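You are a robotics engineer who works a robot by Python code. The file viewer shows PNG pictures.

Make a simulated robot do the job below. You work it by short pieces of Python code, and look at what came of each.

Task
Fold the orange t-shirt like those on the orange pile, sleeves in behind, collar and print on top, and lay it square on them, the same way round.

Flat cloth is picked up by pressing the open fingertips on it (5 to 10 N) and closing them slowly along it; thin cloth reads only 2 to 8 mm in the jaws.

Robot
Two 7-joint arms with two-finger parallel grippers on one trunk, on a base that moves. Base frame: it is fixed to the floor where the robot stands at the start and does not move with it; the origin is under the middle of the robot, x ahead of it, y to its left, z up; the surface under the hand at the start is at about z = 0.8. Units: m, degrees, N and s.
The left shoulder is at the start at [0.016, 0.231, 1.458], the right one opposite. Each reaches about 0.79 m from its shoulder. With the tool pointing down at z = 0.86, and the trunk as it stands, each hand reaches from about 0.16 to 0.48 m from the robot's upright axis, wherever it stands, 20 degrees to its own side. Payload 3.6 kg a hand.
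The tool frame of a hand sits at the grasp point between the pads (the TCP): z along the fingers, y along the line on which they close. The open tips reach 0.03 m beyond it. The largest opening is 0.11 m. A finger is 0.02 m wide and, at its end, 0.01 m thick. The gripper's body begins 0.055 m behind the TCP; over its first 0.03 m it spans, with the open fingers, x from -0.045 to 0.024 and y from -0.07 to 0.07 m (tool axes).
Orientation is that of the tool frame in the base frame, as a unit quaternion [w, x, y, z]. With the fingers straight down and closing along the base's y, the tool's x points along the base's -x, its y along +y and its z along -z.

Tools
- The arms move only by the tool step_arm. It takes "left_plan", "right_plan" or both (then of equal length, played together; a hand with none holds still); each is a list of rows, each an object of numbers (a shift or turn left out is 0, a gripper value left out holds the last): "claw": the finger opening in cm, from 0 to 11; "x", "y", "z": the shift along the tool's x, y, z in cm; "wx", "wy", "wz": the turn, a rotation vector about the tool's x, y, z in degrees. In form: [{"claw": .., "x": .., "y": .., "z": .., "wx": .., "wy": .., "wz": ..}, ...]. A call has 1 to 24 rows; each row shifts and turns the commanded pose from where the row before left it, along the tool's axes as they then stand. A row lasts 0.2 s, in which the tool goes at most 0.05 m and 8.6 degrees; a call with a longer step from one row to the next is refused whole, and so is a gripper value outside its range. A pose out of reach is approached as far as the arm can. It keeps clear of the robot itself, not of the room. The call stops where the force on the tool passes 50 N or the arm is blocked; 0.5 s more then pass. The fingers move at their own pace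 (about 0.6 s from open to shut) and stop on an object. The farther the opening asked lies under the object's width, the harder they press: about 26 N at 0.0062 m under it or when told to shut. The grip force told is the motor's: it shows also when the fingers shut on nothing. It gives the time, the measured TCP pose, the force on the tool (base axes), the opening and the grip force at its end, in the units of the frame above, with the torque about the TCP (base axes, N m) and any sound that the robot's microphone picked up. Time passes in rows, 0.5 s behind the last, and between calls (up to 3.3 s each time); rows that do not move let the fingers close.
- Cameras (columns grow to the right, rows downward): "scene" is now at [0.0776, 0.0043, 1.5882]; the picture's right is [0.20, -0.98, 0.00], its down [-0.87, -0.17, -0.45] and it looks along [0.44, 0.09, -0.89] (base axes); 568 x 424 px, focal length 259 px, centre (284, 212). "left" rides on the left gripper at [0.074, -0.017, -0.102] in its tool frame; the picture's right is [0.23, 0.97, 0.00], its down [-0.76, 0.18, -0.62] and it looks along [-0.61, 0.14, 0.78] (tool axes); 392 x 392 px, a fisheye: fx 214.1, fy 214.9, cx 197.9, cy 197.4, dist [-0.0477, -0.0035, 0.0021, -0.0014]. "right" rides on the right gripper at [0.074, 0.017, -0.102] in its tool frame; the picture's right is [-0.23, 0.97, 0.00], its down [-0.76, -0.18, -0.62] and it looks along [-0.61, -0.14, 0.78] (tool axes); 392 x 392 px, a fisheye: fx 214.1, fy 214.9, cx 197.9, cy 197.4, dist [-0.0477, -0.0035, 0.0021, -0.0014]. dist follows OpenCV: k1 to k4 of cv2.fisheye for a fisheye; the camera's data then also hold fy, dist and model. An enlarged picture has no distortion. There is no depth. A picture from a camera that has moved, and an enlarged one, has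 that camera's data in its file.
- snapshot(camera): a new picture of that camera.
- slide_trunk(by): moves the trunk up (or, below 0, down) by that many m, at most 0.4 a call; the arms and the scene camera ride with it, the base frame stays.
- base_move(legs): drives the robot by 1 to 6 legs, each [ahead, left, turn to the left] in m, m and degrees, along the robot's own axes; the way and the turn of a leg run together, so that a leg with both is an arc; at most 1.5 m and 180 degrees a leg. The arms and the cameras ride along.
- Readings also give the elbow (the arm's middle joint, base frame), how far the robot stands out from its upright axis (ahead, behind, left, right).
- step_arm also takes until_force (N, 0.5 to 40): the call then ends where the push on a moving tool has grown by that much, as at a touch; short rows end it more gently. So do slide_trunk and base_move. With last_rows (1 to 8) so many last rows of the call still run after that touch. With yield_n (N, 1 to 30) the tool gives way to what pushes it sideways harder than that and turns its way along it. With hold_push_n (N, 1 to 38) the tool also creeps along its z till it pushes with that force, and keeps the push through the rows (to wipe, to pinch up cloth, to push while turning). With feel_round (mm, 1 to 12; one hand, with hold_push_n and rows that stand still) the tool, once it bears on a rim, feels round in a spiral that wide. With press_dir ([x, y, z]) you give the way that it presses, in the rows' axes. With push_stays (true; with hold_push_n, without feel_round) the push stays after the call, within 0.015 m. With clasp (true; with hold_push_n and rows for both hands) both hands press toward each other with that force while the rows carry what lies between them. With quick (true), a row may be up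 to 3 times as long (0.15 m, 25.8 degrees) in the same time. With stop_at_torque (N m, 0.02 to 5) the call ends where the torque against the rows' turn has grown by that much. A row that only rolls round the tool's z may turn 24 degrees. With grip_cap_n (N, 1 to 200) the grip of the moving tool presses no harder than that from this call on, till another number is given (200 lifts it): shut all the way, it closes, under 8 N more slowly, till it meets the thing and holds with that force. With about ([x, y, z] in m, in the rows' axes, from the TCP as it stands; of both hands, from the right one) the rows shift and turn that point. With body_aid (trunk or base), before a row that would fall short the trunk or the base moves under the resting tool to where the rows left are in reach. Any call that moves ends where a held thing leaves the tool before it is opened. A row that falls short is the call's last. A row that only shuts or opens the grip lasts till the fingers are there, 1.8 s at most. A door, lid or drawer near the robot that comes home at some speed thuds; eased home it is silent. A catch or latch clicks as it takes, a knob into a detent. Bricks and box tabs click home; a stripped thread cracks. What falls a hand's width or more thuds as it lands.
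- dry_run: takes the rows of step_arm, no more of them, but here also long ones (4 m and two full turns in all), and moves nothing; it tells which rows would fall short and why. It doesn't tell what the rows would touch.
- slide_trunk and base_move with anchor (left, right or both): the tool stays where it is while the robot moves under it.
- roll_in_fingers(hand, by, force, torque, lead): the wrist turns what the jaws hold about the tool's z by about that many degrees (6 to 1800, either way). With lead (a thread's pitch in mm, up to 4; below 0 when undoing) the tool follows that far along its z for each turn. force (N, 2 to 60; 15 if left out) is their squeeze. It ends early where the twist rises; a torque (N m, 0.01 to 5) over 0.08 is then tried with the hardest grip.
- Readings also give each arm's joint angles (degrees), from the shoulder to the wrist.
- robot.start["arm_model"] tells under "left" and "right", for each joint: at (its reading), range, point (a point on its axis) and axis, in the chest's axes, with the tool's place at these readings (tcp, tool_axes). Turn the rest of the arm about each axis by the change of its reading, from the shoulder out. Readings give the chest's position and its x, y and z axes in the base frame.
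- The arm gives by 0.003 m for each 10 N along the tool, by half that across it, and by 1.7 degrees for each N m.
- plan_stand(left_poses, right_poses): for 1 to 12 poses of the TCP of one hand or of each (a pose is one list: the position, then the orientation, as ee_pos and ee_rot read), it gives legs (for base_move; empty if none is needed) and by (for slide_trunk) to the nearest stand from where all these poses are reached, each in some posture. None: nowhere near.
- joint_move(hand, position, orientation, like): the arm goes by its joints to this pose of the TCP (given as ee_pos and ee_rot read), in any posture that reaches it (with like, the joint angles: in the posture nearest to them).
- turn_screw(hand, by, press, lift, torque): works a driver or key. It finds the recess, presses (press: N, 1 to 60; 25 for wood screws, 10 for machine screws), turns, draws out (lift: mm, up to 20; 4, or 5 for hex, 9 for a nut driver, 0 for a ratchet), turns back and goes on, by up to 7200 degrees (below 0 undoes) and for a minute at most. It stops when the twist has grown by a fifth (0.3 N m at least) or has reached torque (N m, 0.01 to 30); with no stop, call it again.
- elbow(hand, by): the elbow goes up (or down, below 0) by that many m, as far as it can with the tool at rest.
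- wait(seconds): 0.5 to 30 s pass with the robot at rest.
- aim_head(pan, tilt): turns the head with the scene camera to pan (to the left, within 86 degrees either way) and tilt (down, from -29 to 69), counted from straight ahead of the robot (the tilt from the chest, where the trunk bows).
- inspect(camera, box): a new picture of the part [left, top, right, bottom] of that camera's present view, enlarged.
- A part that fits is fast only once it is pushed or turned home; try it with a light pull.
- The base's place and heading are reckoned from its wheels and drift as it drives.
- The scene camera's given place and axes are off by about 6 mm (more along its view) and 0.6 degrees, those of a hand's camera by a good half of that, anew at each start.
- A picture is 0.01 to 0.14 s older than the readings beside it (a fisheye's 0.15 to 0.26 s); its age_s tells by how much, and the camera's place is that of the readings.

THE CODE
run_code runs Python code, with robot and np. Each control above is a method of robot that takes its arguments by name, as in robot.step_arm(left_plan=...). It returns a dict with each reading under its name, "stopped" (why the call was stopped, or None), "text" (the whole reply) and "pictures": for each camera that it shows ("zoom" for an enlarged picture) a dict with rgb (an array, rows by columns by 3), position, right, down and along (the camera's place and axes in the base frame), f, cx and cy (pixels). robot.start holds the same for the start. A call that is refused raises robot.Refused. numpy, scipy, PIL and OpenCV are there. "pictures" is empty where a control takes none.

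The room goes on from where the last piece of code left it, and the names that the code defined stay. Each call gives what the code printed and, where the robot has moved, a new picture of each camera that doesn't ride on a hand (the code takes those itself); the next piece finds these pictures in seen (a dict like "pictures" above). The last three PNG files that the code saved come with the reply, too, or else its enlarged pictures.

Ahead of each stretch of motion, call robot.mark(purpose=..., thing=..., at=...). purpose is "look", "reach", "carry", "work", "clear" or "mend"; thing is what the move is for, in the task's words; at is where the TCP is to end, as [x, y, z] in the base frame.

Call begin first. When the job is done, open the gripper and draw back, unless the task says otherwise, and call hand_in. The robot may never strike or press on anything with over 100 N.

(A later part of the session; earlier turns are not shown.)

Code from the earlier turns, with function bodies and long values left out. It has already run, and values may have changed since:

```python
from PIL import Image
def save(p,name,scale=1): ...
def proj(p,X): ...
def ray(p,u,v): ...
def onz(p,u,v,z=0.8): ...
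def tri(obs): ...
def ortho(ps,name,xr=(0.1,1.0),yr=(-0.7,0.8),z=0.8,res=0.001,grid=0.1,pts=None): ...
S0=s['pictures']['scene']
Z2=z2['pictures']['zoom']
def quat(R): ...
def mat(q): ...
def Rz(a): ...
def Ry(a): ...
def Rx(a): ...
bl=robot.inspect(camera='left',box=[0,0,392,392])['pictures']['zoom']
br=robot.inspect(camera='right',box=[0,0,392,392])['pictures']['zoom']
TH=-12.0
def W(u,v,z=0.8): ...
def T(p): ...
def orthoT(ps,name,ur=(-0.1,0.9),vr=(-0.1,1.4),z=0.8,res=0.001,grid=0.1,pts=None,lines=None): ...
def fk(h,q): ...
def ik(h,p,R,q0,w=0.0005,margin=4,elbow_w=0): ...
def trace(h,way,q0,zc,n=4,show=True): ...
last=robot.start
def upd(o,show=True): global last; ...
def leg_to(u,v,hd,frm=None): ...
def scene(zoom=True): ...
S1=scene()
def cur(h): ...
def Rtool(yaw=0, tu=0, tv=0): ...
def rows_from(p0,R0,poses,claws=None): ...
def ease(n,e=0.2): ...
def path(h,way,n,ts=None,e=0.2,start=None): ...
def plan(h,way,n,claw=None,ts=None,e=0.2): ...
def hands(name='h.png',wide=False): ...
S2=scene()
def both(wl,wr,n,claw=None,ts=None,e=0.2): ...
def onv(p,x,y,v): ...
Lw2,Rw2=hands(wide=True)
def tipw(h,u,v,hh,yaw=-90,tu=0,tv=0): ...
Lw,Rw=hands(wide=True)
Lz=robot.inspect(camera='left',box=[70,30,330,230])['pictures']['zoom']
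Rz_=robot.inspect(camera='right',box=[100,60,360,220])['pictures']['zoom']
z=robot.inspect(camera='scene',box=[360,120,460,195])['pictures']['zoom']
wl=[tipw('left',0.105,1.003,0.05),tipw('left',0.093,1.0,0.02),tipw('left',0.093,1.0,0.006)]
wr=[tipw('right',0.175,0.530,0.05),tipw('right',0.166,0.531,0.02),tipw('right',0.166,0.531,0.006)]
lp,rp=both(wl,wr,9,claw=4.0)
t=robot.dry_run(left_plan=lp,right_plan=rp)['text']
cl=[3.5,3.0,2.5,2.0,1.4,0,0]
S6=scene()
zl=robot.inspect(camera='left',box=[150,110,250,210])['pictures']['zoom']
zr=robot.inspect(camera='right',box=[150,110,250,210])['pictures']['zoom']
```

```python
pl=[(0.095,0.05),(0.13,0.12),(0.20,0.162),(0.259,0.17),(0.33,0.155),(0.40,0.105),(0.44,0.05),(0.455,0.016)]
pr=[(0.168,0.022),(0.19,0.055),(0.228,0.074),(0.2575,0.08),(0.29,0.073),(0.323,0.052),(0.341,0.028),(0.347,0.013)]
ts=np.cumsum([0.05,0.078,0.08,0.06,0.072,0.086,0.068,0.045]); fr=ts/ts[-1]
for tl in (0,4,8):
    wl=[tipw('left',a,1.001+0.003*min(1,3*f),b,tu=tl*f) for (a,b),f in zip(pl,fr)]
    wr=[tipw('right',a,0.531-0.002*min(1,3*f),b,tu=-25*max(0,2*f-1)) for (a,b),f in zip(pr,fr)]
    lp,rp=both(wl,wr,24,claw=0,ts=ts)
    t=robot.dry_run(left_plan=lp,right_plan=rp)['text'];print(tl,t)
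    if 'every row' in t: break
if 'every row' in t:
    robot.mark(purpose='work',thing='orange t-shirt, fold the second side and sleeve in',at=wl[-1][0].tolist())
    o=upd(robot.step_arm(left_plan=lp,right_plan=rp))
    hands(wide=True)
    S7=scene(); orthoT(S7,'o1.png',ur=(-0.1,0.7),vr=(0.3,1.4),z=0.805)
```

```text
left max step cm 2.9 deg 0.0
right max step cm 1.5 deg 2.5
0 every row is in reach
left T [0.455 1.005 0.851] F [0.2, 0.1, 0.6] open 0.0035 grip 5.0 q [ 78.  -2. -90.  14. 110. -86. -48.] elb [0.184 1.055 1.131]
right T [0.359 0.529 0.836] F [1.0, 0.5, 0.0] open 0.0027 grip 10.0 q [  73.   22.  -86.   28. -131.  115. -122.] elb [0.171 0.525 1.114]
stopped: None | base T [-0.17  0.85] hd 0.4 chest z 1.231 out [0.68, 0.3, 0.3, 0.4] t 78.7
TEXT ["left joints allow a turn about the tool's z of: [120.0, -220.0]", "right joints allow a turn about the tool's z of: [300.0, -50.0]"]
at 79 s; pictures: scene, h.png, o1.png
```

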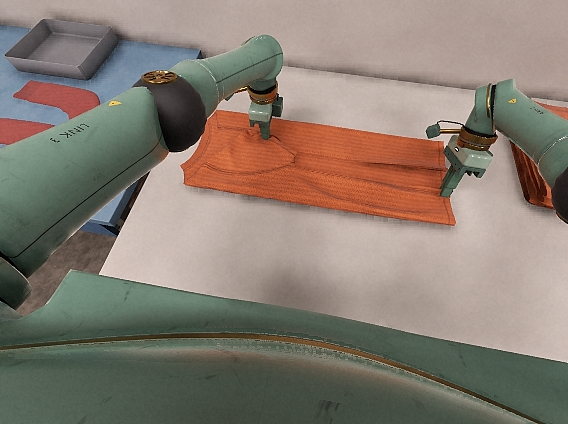

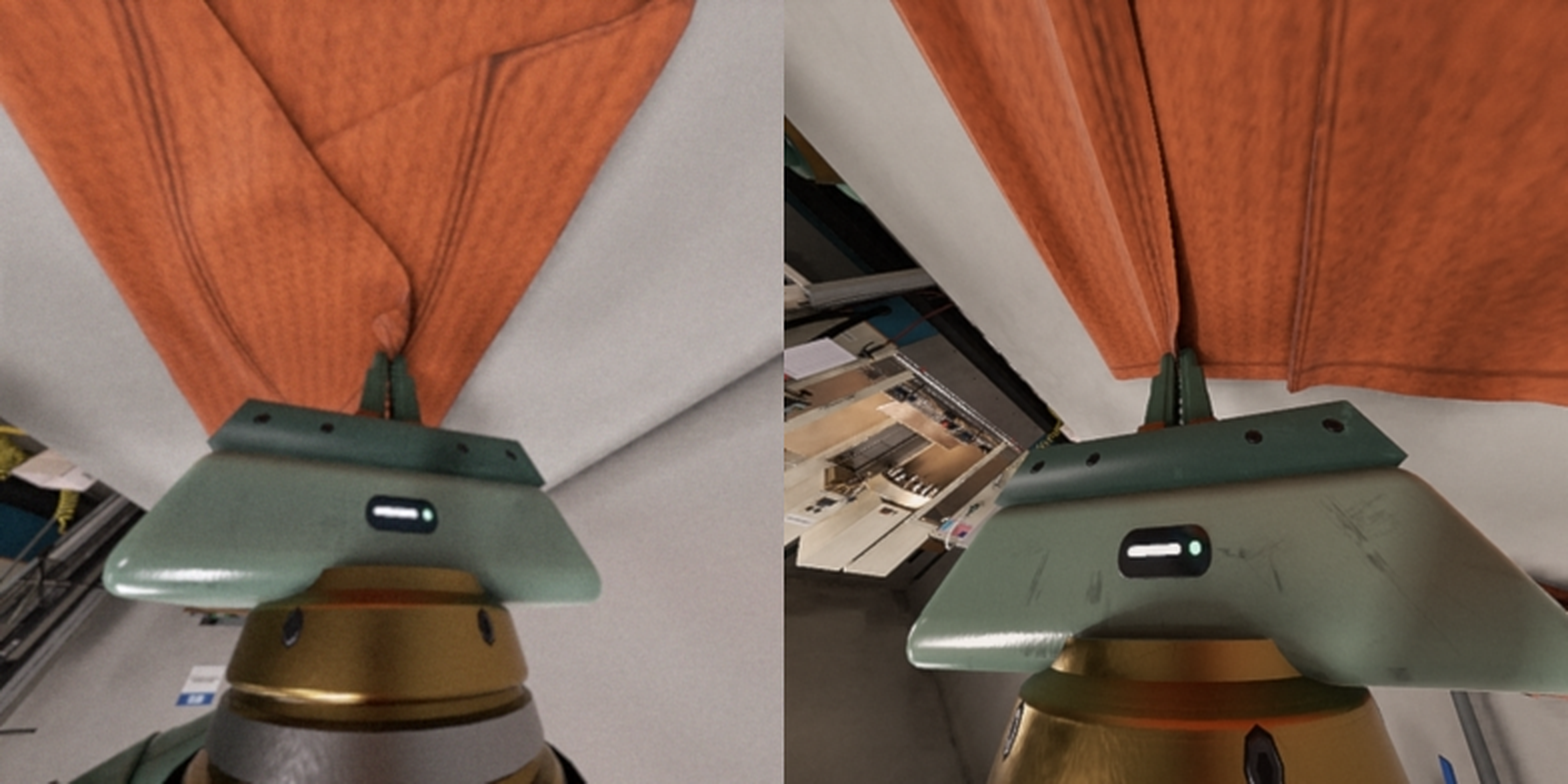

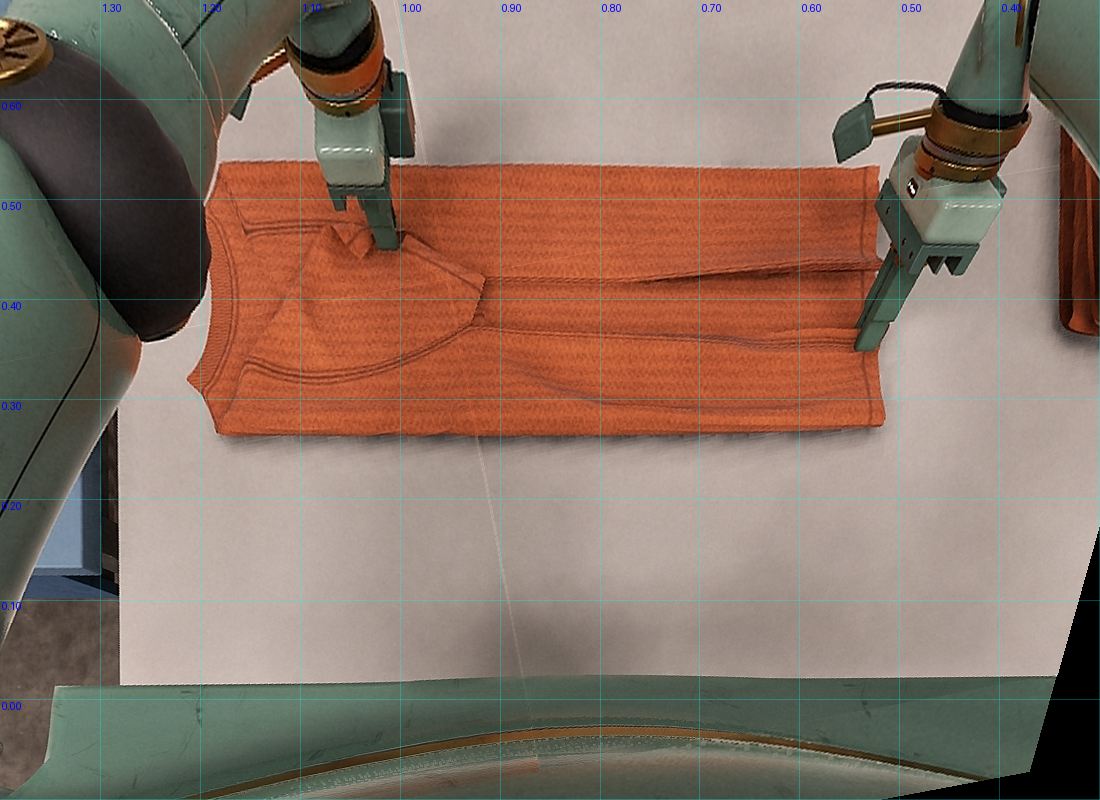

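```python
wl=[tipw('left',0.478,1.005,0.024,tu=8),tipw('left',0.495,1.0,0.06,tu=15),tipw('left',0.47,0.96,0.14,yaw=-110,tu=22)]
wr=[tipw('right',0.353,0.529,0.025,tu=-22),tipw('right',0.355,0.535,0.06,tu=-14),tipw('right',0.32,0.58,0.14,yaw=-110,tu=5)]
lp,rp=both(wl,wr,12,claw=[2.5]*6+[4.0]*6,ts=[0.25,0.5,1.0])
op=[{'claw':2.5}]
t=robot.dry_run(left_plan=op+lp,right_plan=op+rp)['text'];print(t)
# chest model and test of stands for the half fold
def chest(bu,bv,hd,z):
    bow=np.interp(z,[1.05,1.171,1.2566,1.431,1.4576],[17,9.4,5.3,0.94,0.72]); fw=0.372*np.sin(np.radians(bow))
    Rb=Rz(hd+TH); return W(bu,bv,z)+Rb[:,0]*fw, Rb@Ry(bow)
def segd(a,b,c,d):
    s=np.linspace(0,1,12)[:,None]; A=a+(b-a)*s; B=c+(d-c)*s
    return np.linalg.norm(A[:,None]-B[None],axis=2).min()
def links(h,q,C):
    p,R,pts=fk(h,q); cp,cR=C; P=(cR@pts.T).T+cp; p=cR@p+cp; R=cR@R
    w5=P[5]+(P[4]-P[5])*0.0
    return [(P[1],P[3]),(P[3],P[4]),(P[4],P[5]),(P[5],p-0.06*R[:,2]),(p-0.1*R[:,2],p+R@np.array([0.07,0,-0.1]))]
def test(st,wl,wr,ql=None,qr=None):
    C=chest(*st); ql=np.array(last['left_joint angles']) if ql is None else ql; qr=np.array(last['right_joint angles']) if qr is None else qr
    for (pl,Rl),(pr,Rr) in zip(wl,wr):
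        for _ in range(2):
            ql,el,erl,_p=ik('left',C[1].T@(pl-C[0]),C[1].T@Rl,ql,margin=2); qr,er_,err_,_p=ik('right',C[1].T@(pr-C[0]),C[1].T@Rr,qr,margin=2)
        A=links('left',ql,C);B=links('right',qr,C)
        d=min(segd(*a,*b) for a in A for b in B)
        print('  ',T(pl),'eL %.3f eR %.3f gap %.3f'%(el,er_,d),np.round(ql),np.round(qr))
    return ql,qr
for hd in (-20,-30,-40):
  for bv in (0.66,0.72):
    print('hd',hd,'bv',bv)
    wl_=[tipw('left',0.51,0.52,0,-180,30),tipw('left',0.51,0.69,0.17,-180,30),tipw('left',0.51,0.85,0.31,-180,30,10)]
    wr_=[tipw('right',0.295,0.52,0,-180,30),tipw('right',0.295,0.69,0.17,-180,30),tipw('right',0.295,0.85,0.31,-180,30,10)]
    test((-0.17,bv,hd,1.23),wl_,wr_,np.array([78,20,-90,40,110,-86,0.]),np.array([73,40,-86,60,-131,100,-20.]))
```

```text
left max step cm 2.0 deg 4.2
right max step cm 2.3 deg 5.4
every row is in reach
hd -20 bv 0.66
   [0.495 0.52  0.833] eL 0.000 eR 0.000 gap 0.114 [  75.   -5. -102.   25.   76.  -60.  -95.] [  80.    9. -115.   91. -161.   68.   69.]
   [0.495 0.69  1.003] eL 0.000 eR 0.000 gap 0.117 [ 94.  40. -97.  89.  84. -85. -79.] [  99.  -16. -105.   86. -143.   87.   65.]
   [0.495 0.845 1.143] eL 0.000 eR 0.051 gap 0.146 [ 108.   60.  -91.   97.  101. -107.  -92.] [ 110.  -21.  -90.   82. -128.   74.   70.]
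hd -20 bv 0.72
   [0.495 0.52  0.833] eL 0.022 eR 0.000 gap 0.106 [  74.  -16.  -99.   11.   73.  -55. -101.] [  78.   19. -112.   94. -162.   64.   63.]
   [0.495 0.69  1.003] eL 0.060 eR 0.000 gap 0.093 [  91.   -7.  -79.    4.   88.  -91. -117.] [ 100.   -6. -106.   96. -144.   85.   66.]
   [0.495 0.845 1.143] eL 0.080 eR 0.016 gap 0.050 [ 107.    7.  -75.    4.   98. -119. -126.] [ 111.  -21.  -90.   80. -129.   83.   65.]
hd -30 bv 0.66
   [0.495 0.52  0.833] eL 0.000 eR 0.000 gap 0.120 [  77.   18. -103.   55.   70.  -69.  -75.] [  73.   -1. -108.   80. -160.   67.   54.]
   [0.495 0.69  1.003] eL 0.000 eR 0.011 gap 0.127 [ 92.  57. -95. 101.  82. -89. -74.] [  82.  -21.  -92.   82. -162.   96.   45.]
   [0.495 0.845 1.143] eL 0.000 eR 0.087 gap 0.184 [ 105.   77.  -86.  107.  102. -114.  -89.] [ 109.  -21.  -90.   87. -126.   63.   70.]
hd -30 bv 0.72
   [0.495 0.52  0.833] eL 0.000 eR 0.000 gap 0.117 [  76.    1. -102.   29.   76.  -64.  -86.] [  71.    8. -103.   83. -160.   65.   46.]
   [0.495 0.69  1.003] eL 0.000 eR 0.000 gap 0.120 [ 94.  47. -97.  94.  84. -90. -70.] [  94.  -16. -101.   86. -146.   86.   54.]
   [0.495 0.845 1.143] eL 0.000 eR 0.049 gap 0.152 [ 109.   68.  -91.  105.  104. -115.  -81.] [ 111.  -21.  -90.   85. -125.   70.   66.]
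hd -40 bv 0.66
   [0.495 0.52  0.833] eL 0.000 eR 0.000 gap 0.121 [  77.   36. -102.   72.   67.  -73.  -64.] [  67.  -12. -103.   68. -159.   66.   40.]
   [0.495 0.69  1.003] eL 0.000 eR 0.041 gap 0.158 [ 88.  75. -91. 110.  81. -90. -71.] [  76.  -21.  -91.   86. -162.   86.   42.]
   [0.495 0.845 1.143] eL 0.000 eR 0.126 gap 0.194 [  96.   95.  -75.  114.  104. -116.  -89.] [ 109.  -21.  -90.   93. -124.   53.   70.]
hd -40 bv 0.72
   [0.495 0.52  0.833] eL 0.000 eR 0.000 gap 0.121 [  77.   24. -102.   57.   71.  -71.  -69.] [  66.   -4.  -97.   71. -158.   65.   32.]
   [0.495 0.69  1.003] eL 0.000 eR 0.012 gap 0.131 [ 91.  64. -94. 105.  83. -94. -66.] [  79.  -21.  -90.   82. -161.   92.   37.]
   [0.495 0.845 1.143] eL 0.000 eR 0.086 gap 0.190 [ 103.   85.  -82.  113.  106. -122.  -78.] [ 110.  -21.  -90.   90. -122.   59.   65.]
at 79 s; pictures: scene
```

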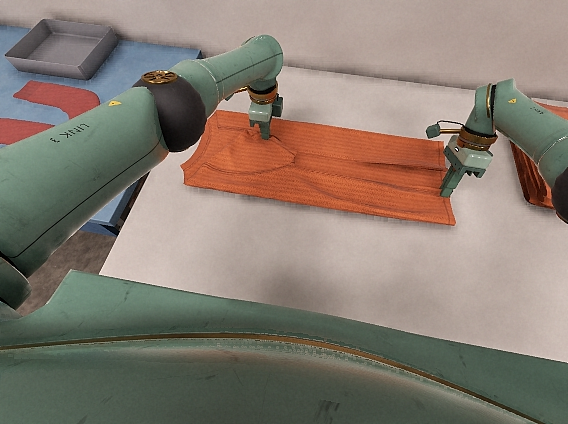

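```python
robot.mark(purpose='clear',thing='orange t-shirt, second fold',at=wl[-1][0].tolist())
o=upd(robot.step_arm(left_plan=op+lp,right_plan=op+rp))
Lw,Rw=hands(wide=True)
S8=scene(); orthoT(S8,'o1.png',ur=(0.1,0.8),vr=(0.0,1.3),z=0.807)
import time;t0=time.time()
def feas(h,C,pose,q):
    q,e,er,_=ik(h,C[1].T@(pose[0]-C[0]),C[1].T@pose[1],q,margin=2,w=0.0002); return q,e+er*0.002
for zc in (1.22,):
 for hd in (-15,-30,-45):
  C=chest(-0.17,0.0,hd,zc)
  for h,u,tus,q0 in (('left',0.51,(25,40),[77,18,-103,55,70,-69,-75.]),('right',0.295,(15,30,45),[73,-1,-108,80,-160,67,54.])):
    for tu in tus:
      for hh in (0,0.27):
        q=np.array(q0); lim=None
        vs=np.arange(0.0,-0.5,-0.025) if h=='left' else np.arange(-0.25,0.4,0.025)
        for v in vs:
            q2,e=feas(h,C,tipw(h,u,v,hh,-180,tu),q)
            if e<0.003: q=q2; lim=v
            elif lim is not None: break
        print(zc,hd,h,'tu',tu,'h',hh,'limit',None if lim is None else round(lim,3),np.round(q))
print(time.time()-t0)
```

```text
left T [0.459 0.961 0.975] F [0.0, 0.4, 0.0] open 0.0398 grip 0.0 q [  94.   18. -102.   72.   94.  -77.  -29.] elb [0.193 1.169 1.211]
right T [0.317 0.58  0.969] F [0.1, -0.1, -0.1] open 0.0398 grip 0.1 q [  70.   52.  -69.  104. -144.  110.  -57.] elb [0.089 0.382 1.146]
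stopped: None | base T [-0.17  0.85] hd 0.4 chest z 1.2306 out [0.66, 0.3, 0.39, 0.55] t 82.2
TEXT ["left joints allow a turn about the tool's z of: [140.0, -200.0]", "right joints allow a turn about the tool's z of: [240.0, -130.0]"]
1.22 -15 left tu 25 h 0 limit -0.1 [  73.   -7.  -78.   23.   65.  -68. -106.]
1.22 -15 left tu 25 h 0.27 limit -0.15 [ 100.   -8.  -79.   32.   93. -100.  -95.]
1.22 -15 left tu 40 h 0 limit -0.15 [ 70. -19. -85.  11.  45. -54. -95.]
1.22 -15 left tu 40 h 0.27 limit -0.2 [ 97. -13. -81.  37.  75. -93. -86.]
1.22 -15 right tu 15 h 0 limit 0.05 [  71.  -18. -100.   60. -150.   85.   47.]
1.22 -15 right tu 15 h 0.27 limit 0.075 [ 114.  -20.  -97.   69. -114.   96.   45.]
1.22 -15 right tu 30 h 0 limit 0.075 [  73.  -21. -111.   66. -162.   81.   68.]
1.22 -15 right tu 30 h 0.27 limit 0.075 [ 117.  -18.  -99.   84. -127.   91.   63.]
1.22 -15 right tu 45 h 0 limit None [  73.   -1. -108.   80. -160.   67.   54.]
1.22 -15 right tu 45 h 0.27 limit 0.1 [ 104.  -21.  -94.   89. -162.  107.   63.]
1.22 -30 left tu 25 h 0 limit -0.2 [ 72.   1. -74.  27.  62. -73. -95.]
1.22 -30 left tu 25 h 0.27 limit -0.25 [ 100.   -2.  -78.   29.   91. -104.  -88.]
1.22 -30 left tu 40 h 0 limit -0.225 [ 68.  -2. -75.  31.  40. -71. -80.]
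1.22 -30 left tu 40 h 0.27 limit -0.3 [ 98. -12. -80.  23.  72. -93. -85.]
1.22 -30 right tu 15 h 0 limit -0.05 [  72.  -20. -102.   58. -144.   79.   35.]
1.22 -30 right tu 15 h 0.27 limit -0.025 [ 114.  -21.  -96.   70. -112.   93.   33.]
1.22 -30 right tu 30 h 0 limit -0.025 [  75.  -20. -113.   69. -157.   71.   61.]
1.22 -30 right tu 30 h 0.27 limit -0.0 [ 116.  -21.  -97.   83. -124.   84.   54.]
1.22 -30 right tu 45 h 0 limit None [  73.   -1. -108.   80. -160.   67.   54.]
1.22 -30 right tu 45 h 0.27 limit -0.0 [ 118.  -20. -103.   95. -142.   80.   75.]
1.22 -45 left tu 25 h 0 limit -0.3 [ 75.   2. -75.  11.  67. -68. -96.]
1.22 -45 left tu 25 h 0.27 limit -0.35 [102.  -2. -83.  11.  93. -99. -92.]
1.22 -45 left tu 40 h 0 limit -0.325 [ 72.  -3. -80.  11.  48. -63. -81.]
1.22 -45 left tu 40 h 0.27 limit -0.375 [ 97.   1. -79.  28.  73. -99. -77.]
1.22 -45 right tu 15 h 0 limit -0.2 [  73.  -21. -101.   47. -133.   71.   10.]
1.22 -45 right tu 15 h 0.27 limit -0.15 [ 108.  -21.  -90.   64. -117.   95.   12.]
1.22 -45 right tu 30 h 0 limit -0.125 [  71.  -20. -108.   63. -152.   62.   41.]
1.22 -45 right tu 30 h 0.27 limit -0.1 [ 113.  -21.  -96.   80. -121.   77.   39.]
1.22 -45 right tu 45 h 0 limit None [  73.   -1. -108.   80. -160.   67.   54.]
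1.22 -45 right tu 45 h 0.27 limit -0.075 [ 111.  -20.  -98.   92. -143.   74.   61.]
28.38900899887085
at 82 s; pictures: scene, h.png, o1.png
```

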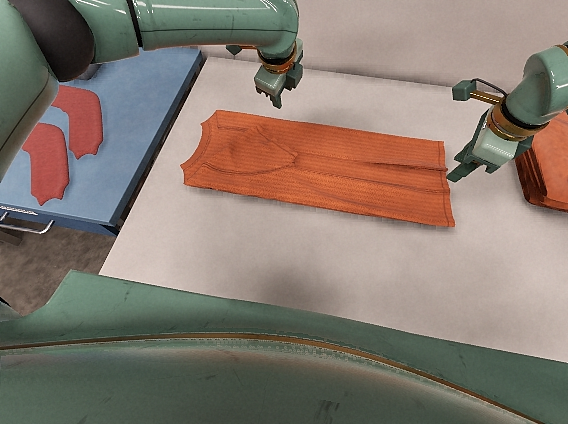

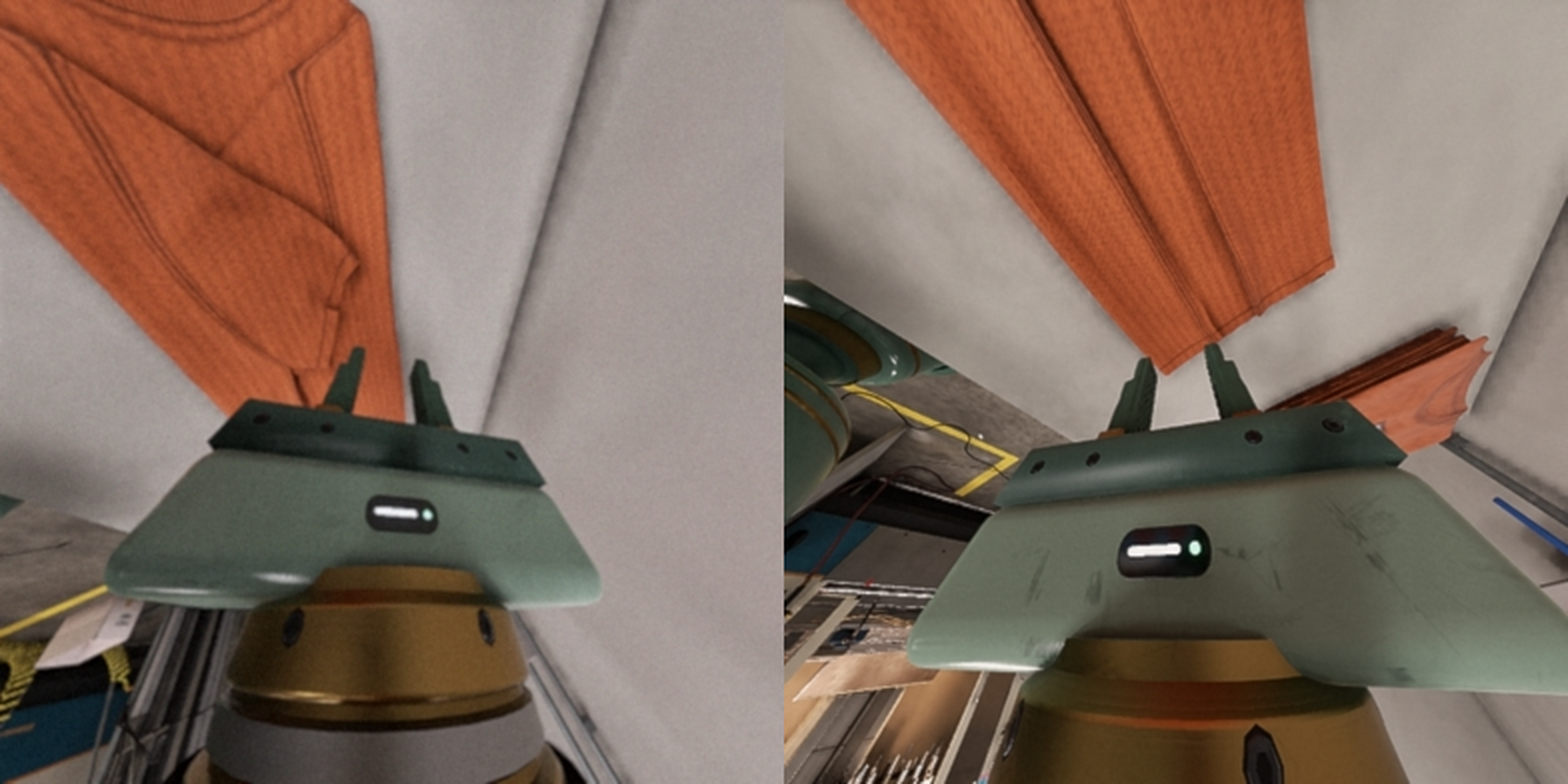

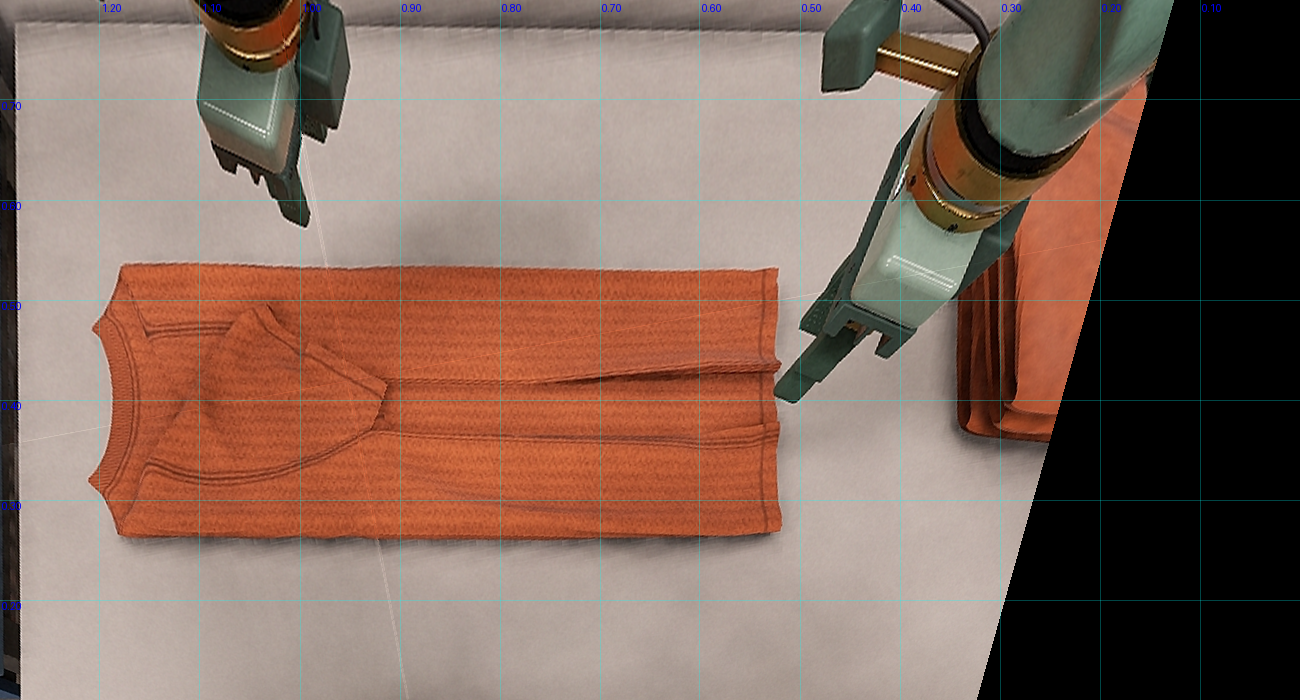

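```python
b0=robot.start['robot x, y, heading']
for z in (0.03,0.10,0.2):
    print('z',z)
    for p,px in [(br,(170,111)),(br,(180,115)),(br,(200,112)),(br,(220,101)),(br,(230,90)),(br,(160,85)),(br,(233,65)),(bl,(188,99)),(bl,(200,94)),(bl,(203,78)),(bl,(143,86)),(bl,(165,95))]:
        q=onz(p,*px,z); print(Rz(-b0[2])@(q-np.array([b0[0],b0[1],0])),end=' ')
    print()
print('foot tips',T(onz(S2[0],220,284,0.03)),T(onz(S2[0],455,329,0.03)))
orthoT([Rw2],'a.png',ur=(0.25,0.8),vr=(-0.05,0.45),z=0.847,res=0.0007,grid=0.05)
orthoT(S1,'b.png',ur=(0.25,0.8),vr=(-0.05,0.45),z=0.847,res=0.0007,grid=0.05)
orthoT([S0,Z2],'c.png',ur=(0.25,0.8),vr=(-0.05,0.45),z=0.847,res=0.0007,grid=0.05)
Image.fromarray(np.hstack([np.array(Image.open(n)) for n in ('a.png','b.png','c.png')])).save('o2.png')
import os
for n in ('a.png','b.png','c.png'): os.remove(n)
```

```text
z 0.03
[ 0.114 -0.251  0.03 ] [ 0.16  -0.171  0.03 ] [0.18  0.014 0.03 ] [0.148 0.196 0.03 ] [0.102 0.28  0.03 ] [-0.048 -0.27   0.03 ] [-0.02   0.301  0.03 ] [0.176 0.157 0.03 ] [0.126 0.249 0.03 ] [0.04 0.25 0.03] [ 0.187 -0.206  0.03 ] [ 0.197 -0.033  0.03 ] 
z 0.1
[ 0.123 -0.238  0.1  ] [ 0.166 -0.163  0.1  ] [0.185 0.01  0.1  ] [0.155 0.181 0.1  ] [0.111 0.26  0.1  ] [-0.029 -0.256  0.1  ] [-0.003  0.28   0.1  ] [0.184 0.164 0.1  ] [0.137 0.249 0.1  ] [0.057 0.251 0.1  ] [ 0.194 -0.176  0.1  ] [ 0.204 -0.015  0.1  ] 
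z 0.2
[ 0.136 -0.22   0.2  ] [ 0.175 -0.152  0.2  ] [0.192 0.005 0.2  ] [0.165 0.16  0.2  ] [0.126 0.231 0.2  ] [-0.001 -0.236  0.2  ] [0.022 0.249 0.2  ] [0.196 0.173 0.2  ] [0.153 0.251 0.2  ] [0.081 0.252 0.2  ] [ 0.205 -0.134  0.2  ] [0.214 0.012 0.2  ] 
foot tips [0.057 1.239 0.03 ] [0.06  0.075 0.03 ]
at 82 s; pictures: none, as the robot has not moved
```

```python
lg=leg_to(-0.172,0.585,-12); print(lg)
robot.mark(purpose='reach',thing='orange t-shirt, hem corners',at=W(0.50,0.515,0.9).tolist())
o=upd(robot.base_move(legs=[lg]))
S9=scene(); orthoT(S9,'o1.png',ur=(0.1,0.8),vr=(0.0,1.3),z=0.807)
for tu in (30,):
    wl=[tipw('left',0.505,0.53,0.09,-160,tu),tipw('left',0.516,0.516,0.05,-180,tu),tipw('left',0.516,0.516,0.0,-180,tu)]
    wr=[tipw('right',0.28,0.44,0.10,-160,22),tipw('right',0.297,0.516,0.05,-180,tu),tipw('right',0.297,0.516,0.0,-180,tu)]
    lp,rp=both(wl,wr,16,ts=[0.55,0.88,1])
    print(robot.dry_run(left_plan=lp,right_plan=rp)['text'])
```

```text
[0.025144745839760046, -0.263872995814289, -12.4]
left T [0.466 0.565 0.975] F [0.1, -0.3, 0.0] open 0.0398 grip 0.0 q [  94.   18. -101.   72.   94.  -77.  -29.] elb [0.249 0.824 1.211]
right T [0.25  0.221 0.969] F [0.0, -0.1, -0.1] open 0.0398 grip 0.0 q [  70.   52.  -69.  104. -144.  110.  -57.] elb [-0.015  0.076  1.146]
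stopped: None | base T [-0.171  0.593] hd -11.5 chest z 1.2307 out [0.66, 0.29, 0.38, 0.55] t 84.5
left max step cm 2.0 deg 5.5
right max step cm 3.3 deg 5.6
every row is in reach
at 85 s; pictures: scene, o1.png
```

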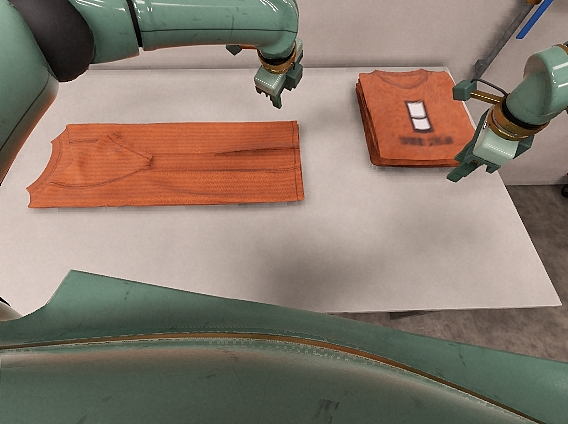

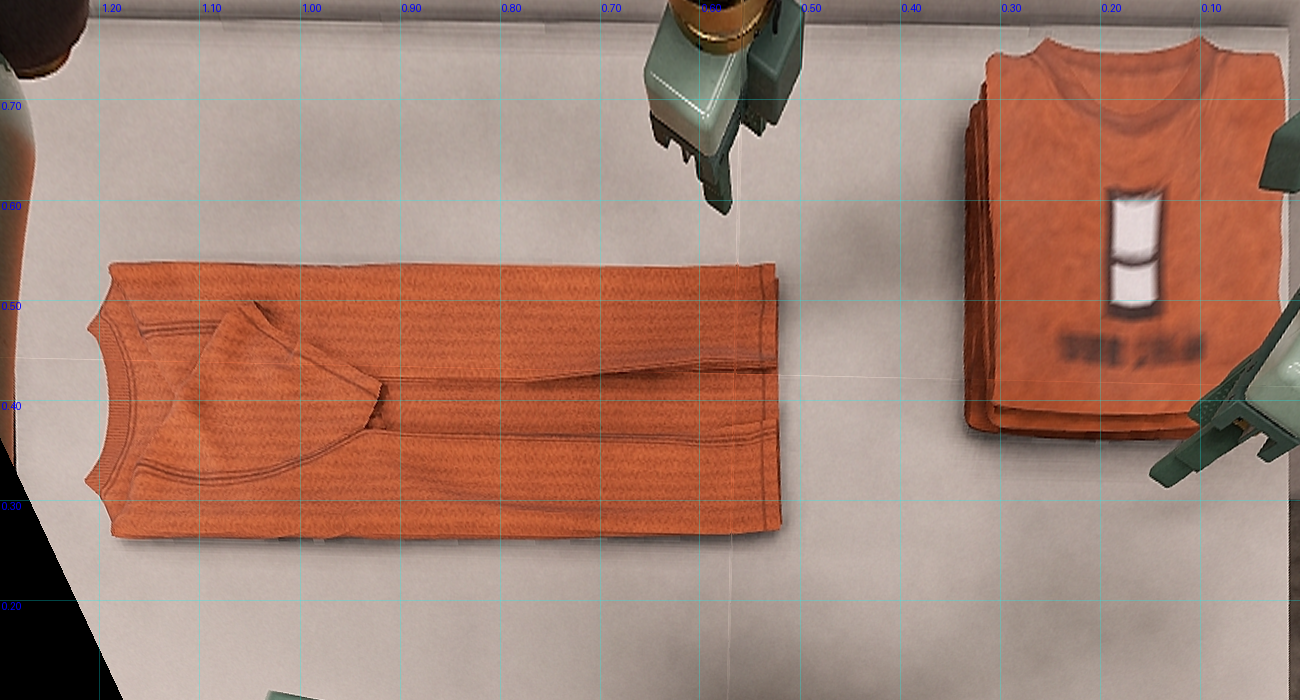

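```python
Pz=robot.inspect(camera='scene',box=[340,55,490,180])['pictures']['zoom']
orthoT([Pz],'a.png',ur=(0.25,0.8),vr=(-0.05,0.45),z=0.847,res=0.0006,grid=0.05)
z=robot.inspect(camera='scene',box=[230,112,350,208])['pictures']['zoom']; save(z,'b.png',2)
tu=30
wl=[tipw('left',0.505,0.53,0.09,-160,tu),tipw('left',0.516,0.518,0.045,-180,tu)]
wr=[tipw('right',0.28,0.44,0.10,-160,22),tipw('right',0.297,0.518,0.045,-180,tu)]
lp,rp=both(wl,wr,14,ts=[0.62,1],claw=4.5)
t=robot.dry_run(left_plan=lp,right_plan=rp)['text'];print(t)
if 'every row' in t:
    robot.mark(purpose='reach',thing='orange t-shirt, hem corners',at=wl[-1][0].tolist())
    o=upd(robot.step_arm(left_plan=lp,right_plan=rp))
def handortho(ul,vl_,ur_,vr_,zl=0.81,zr=0.803,half=0.12,name='o2.png'):
    l=robot.snapshot(camera='left')['pictures']['left']; r=robot.snapshot(camera='right')['pictures']['right']
    ims=[]
    for p,u,v,z in ((l,ul,vl_,zl),(r,ur_,vr_,zr)):
        orthoT(p,'/tmp/t.png',ur=(u-half,u+half),vr=(v-half,v+half),z=z,res=half*2/700,grid=0.02,pts=[(u,v)]); ims.append(np.array(Image.open('/tmp/t.png'))[:700,:700])
    Image.fromarray(np.hstack(ims)).save(name); return l,r
l,r=handortho(0.508,0.518,0.289,0.518)
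```

```text
left max step cm 1.1 deg 5.5
right max step cm 3.3 deg 5.7
every row is in reach
left T [0.501 0.518 0.878] F [-0.1, 0.0, 0.1] open 0.0445 grip 0.0 q [  82.   -2. -106.   38.   81.  -63.  -95.] elb [0.221 0.718 1.145]
right T [0.281 0.519 0.87 ] F [-0.6, 0.2, 0.3] open 0.0449 grip 0.1 q [  82.   10. -111.   99. -164.   82.   72.] elb [0.129 0.257 1.145]
stopped: None | base T [-0.171  0.593] hd -11.4 chest z 1.2316 out [0.7, 0.29, 0.3, 0.33] t 88.5
TEXT ["left joints allow a turn about the tool's z of: [70.0, -270.0]", "right joints allow a turn about the tool's z of: [100.0, -290.0]"]
at 88 s; pictures: scene, b.png, t.png, o2.png
```

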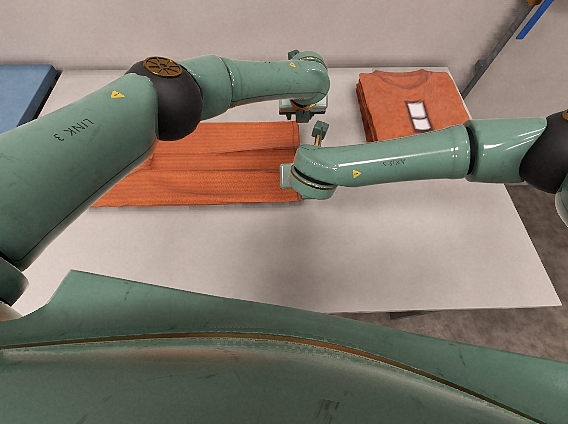

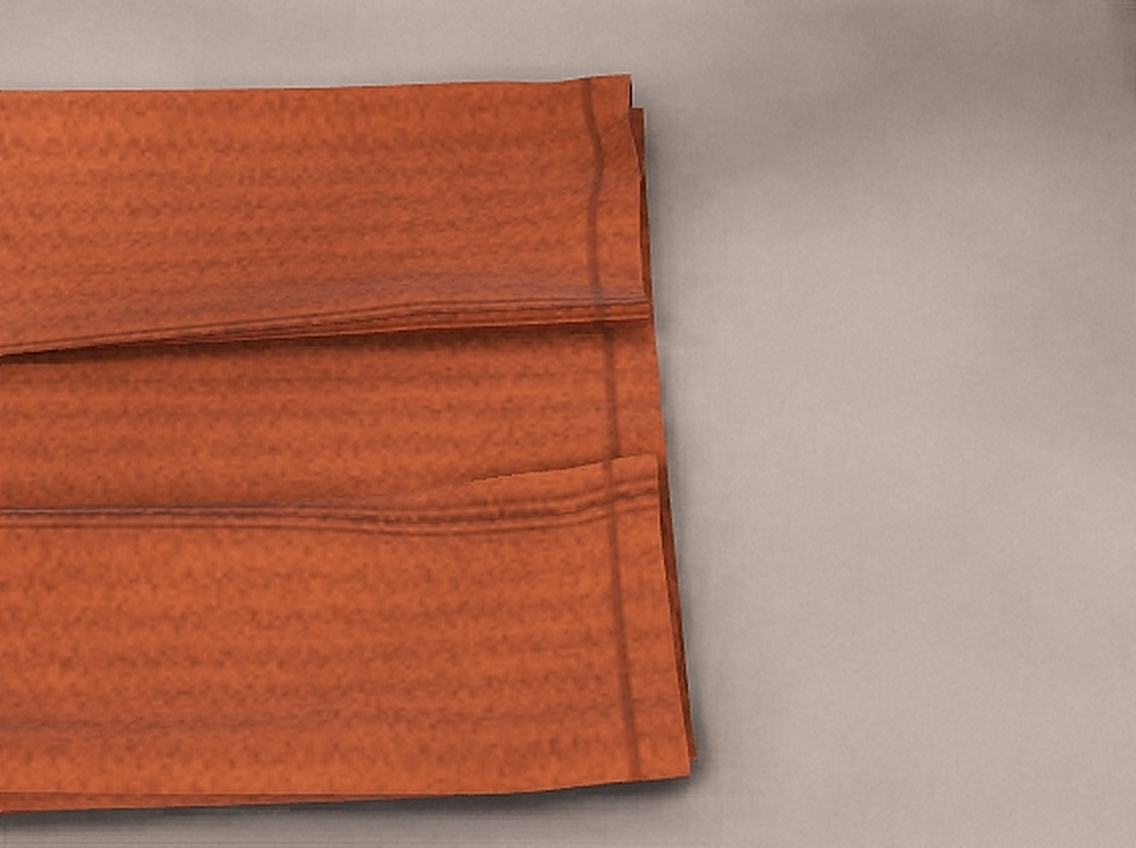

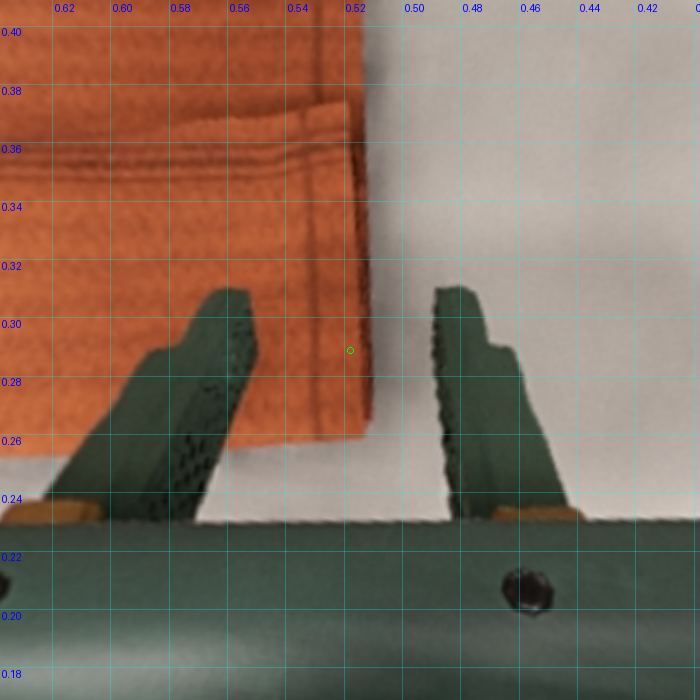

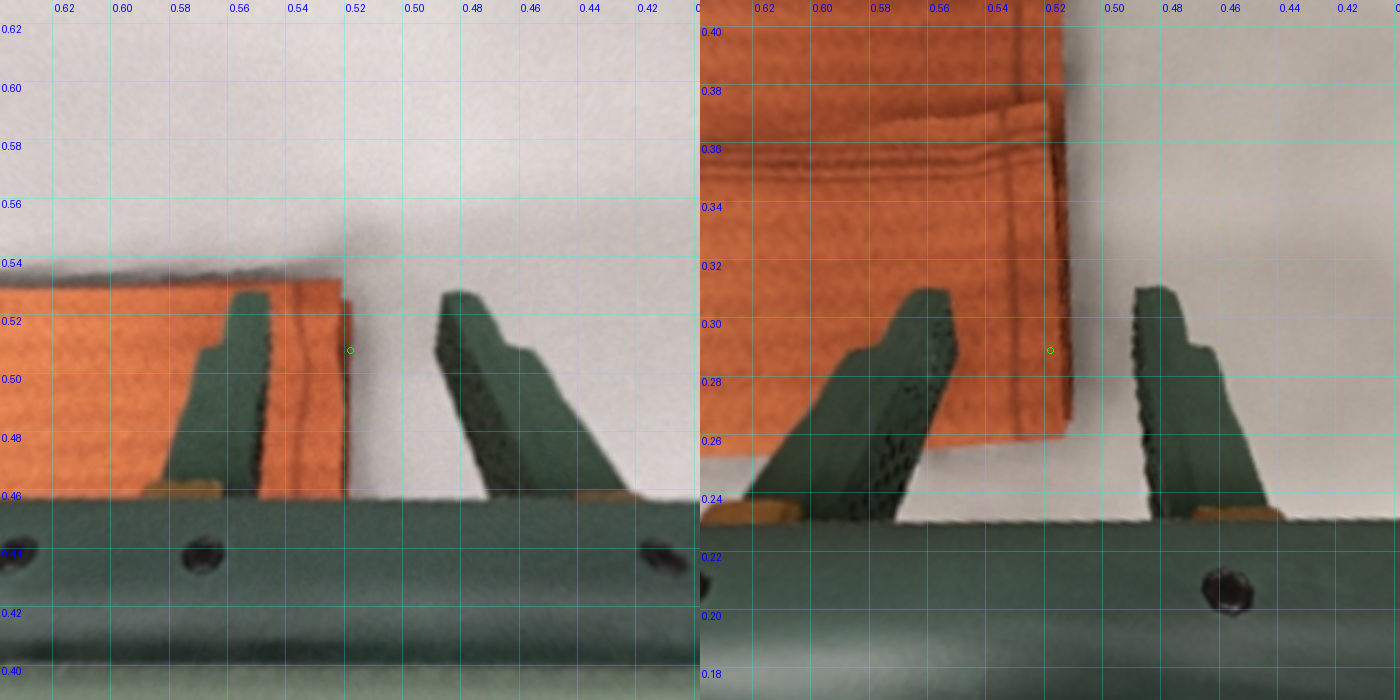

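```python
wl=[tipw('left',0.511,0.528,0.016,-180,30,3)]
wr=[tipw('right',0.293,0.524,0.016,-180,30,3)]
lp,rp=both(wl,wr,4)
t=robot.dry_run(left_plan=lp,right_plan=rp)['text'];print(t)
if 'every row' in t:
    o=upd(robot.step_arm(left_plan=lp,right_plan=rp))
    pd=(cur('left')[1].T@np.array([0,0,-1.])).tolist(); print(pd)
    o=upd(robot.step_arm(left_plan=[{}]*8,right_plan=[{}]*8,hold_push_n=8,press_dir=pd))
    print(o['left_wrist_torque'],o['right_wrist_torque'])
def tipzoom(name='a.png',box=[130,90,270,230]):
    zl=robot.inspect(camera='left',box=box)['pictures']['zoom'];zr=robot.inspect(camera='right',box=box)['pictures']['zoom']
    Image.fromarray(np.hstack([zl['rgb'],zr['rgb']])).resize((1568,784),Image.LANCZOS).save(name); return zl,zr
tipzoom()
```

```text
left max step cm 0.9 deg 0.9
right max step cm 0.9 deg 0.9
every row is in reach
left T [0.496 0.527 0.848] F [-0.1, 0.1, 0.2] open 0.0445 grip 0.1 q [  79.   -4. -108.   34.   79.  -62.  -96.] elb [0.214 0.708 1.127]
right T [0.278 0.523 0.841] F [-0.5, 0.4, 0.4] open 0.0449 grip 0.0 q [  82.    8. -116.   96. -164.   74.   79.] elb [0.128 0.261 1.136]
stopped: None | base T [-0.171  0.593] hd -11.4 chest z 1.2302 out [0.69, 0.29, 0.3, 0.32] t 89.7
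TEXT ["left joints allow a turn about the tool's z of: [70.0, -270.0]", "right joints allow a turn about the tool's z of: [90.0, -290.0]"]
[-0.5028464022555265, 0.053268813549154685, 0.8627328261065177]
left T [0.495 0.526 0.84 ] F [0.9, 0.6, 8.0] open 0.0449 grip 1.0 q [  77.   -6. -108.   30.   78.  -60.  -98.] elb [0.207 0.699 1.12 ]
right T [0.277 0.523 0.829] F [-1.0, -1.4, 7.9] open 0.0445 grip 0.2 q [  80.    8. -116.   95. -165.   73.   80.] elb [0.126 0.263 1.127]
stopped: None | base T [-0.171  0.593] hd -11.4 chest z 1.2305 out [0.69, 0.29, 0.3, 0.32] t 91.4
TEXT ["left joints allow a turn about the tool's z of: [70.0, -270.0]", "right joints allow a turn about the tool's z of: [90.0, -290.0]"]
[0.14, -0.1, -0.03] [0.12, -0.11, 0.0]
at 91 s; pictures: scene, a.png
```

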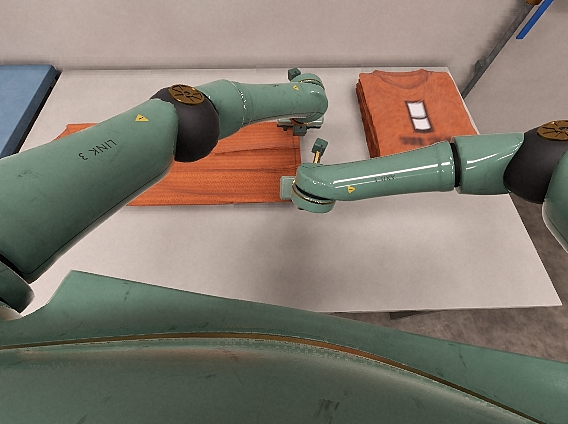

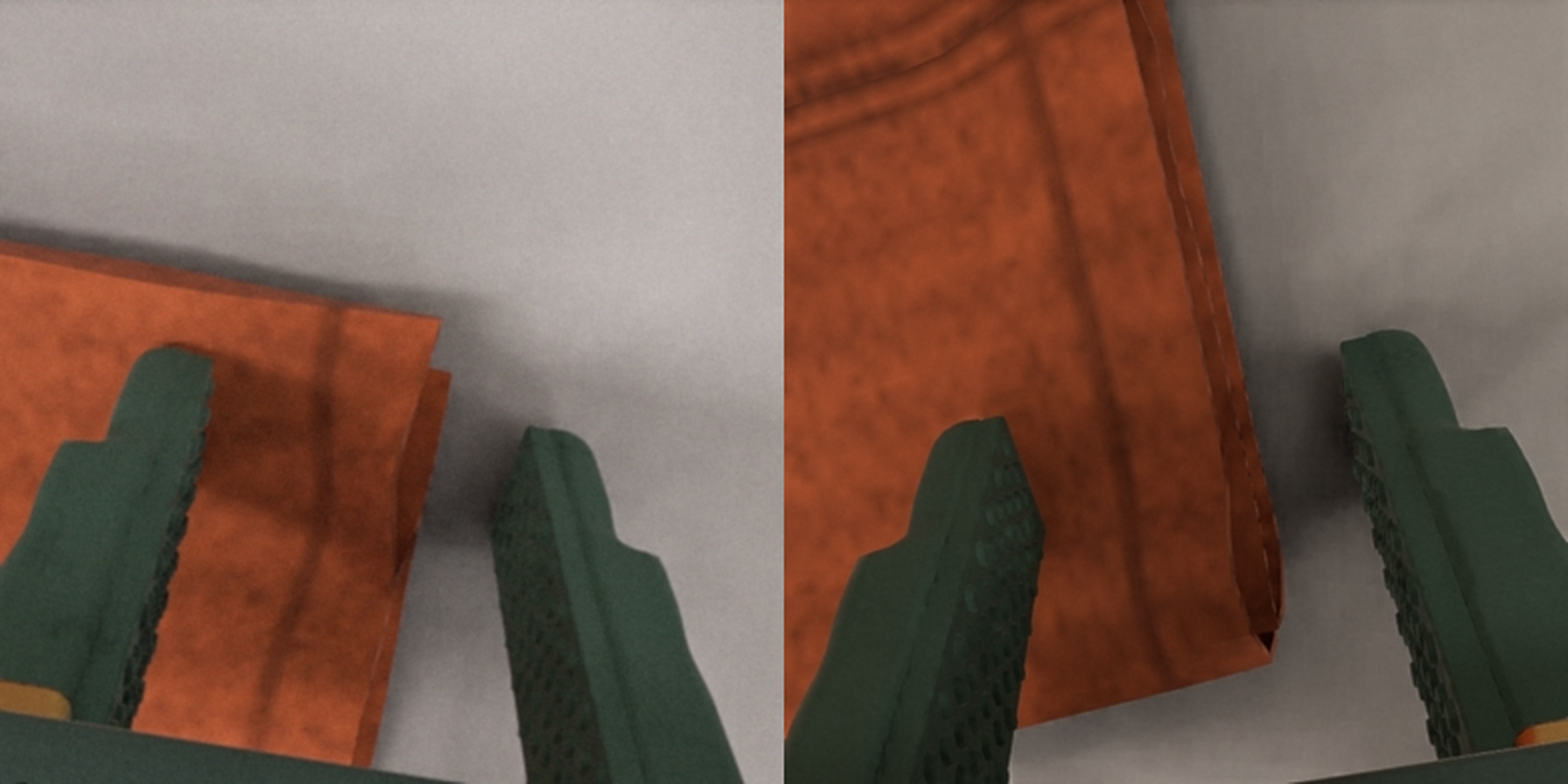

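```python
robot.mark(purpose='work',thing='orange t-shirt, pinch the hem corners',at=list(last['left_ee_pos']))
cl=[4.0,3.5,3.0,2.5,2.0,1.5,0,0]
o=upd(robot.step_arm(left_plan=[{'claw':c} for c in cl],right_plan=[{'claw':c} for c in cl],hold_push_n=8,press_dir=pd))
tipzoom()
S10=scene(); orthoT(S10,'o1.png',ur=(0.1,0.8),vr=(0.0,1.3),z=0.807)
```

```text
left T [0.496 0.527 0.841] F [1.3, 0.7, 8.2] open 0.007 grip 6.0 q [  77.   -6. -108.   30.   78.  -61.  -98.] elb [0.207 0.697 1.12 ]
right T [0.277 0.524 0.831] F [0.1, 1.6, 8.1] open 0.0066 grip 10.1 q [  80.    8. -116.   95. -165.   73.   80.] elb [0.127 0.264 1.129]
stopped: None | base T [-0.171  0.593] hd -11.4 chest z 1.2305 out [0.69, 0.29, 0.3, 0.32] t 99.0
TEXT ["left joints allow a turn about the tool's z of: [70.0, -270.0]", "right joints allow a turn about the tool's z of: [90.0, -290.0]"]
at 99 s; pictures: scene, a.png, o1.png
```

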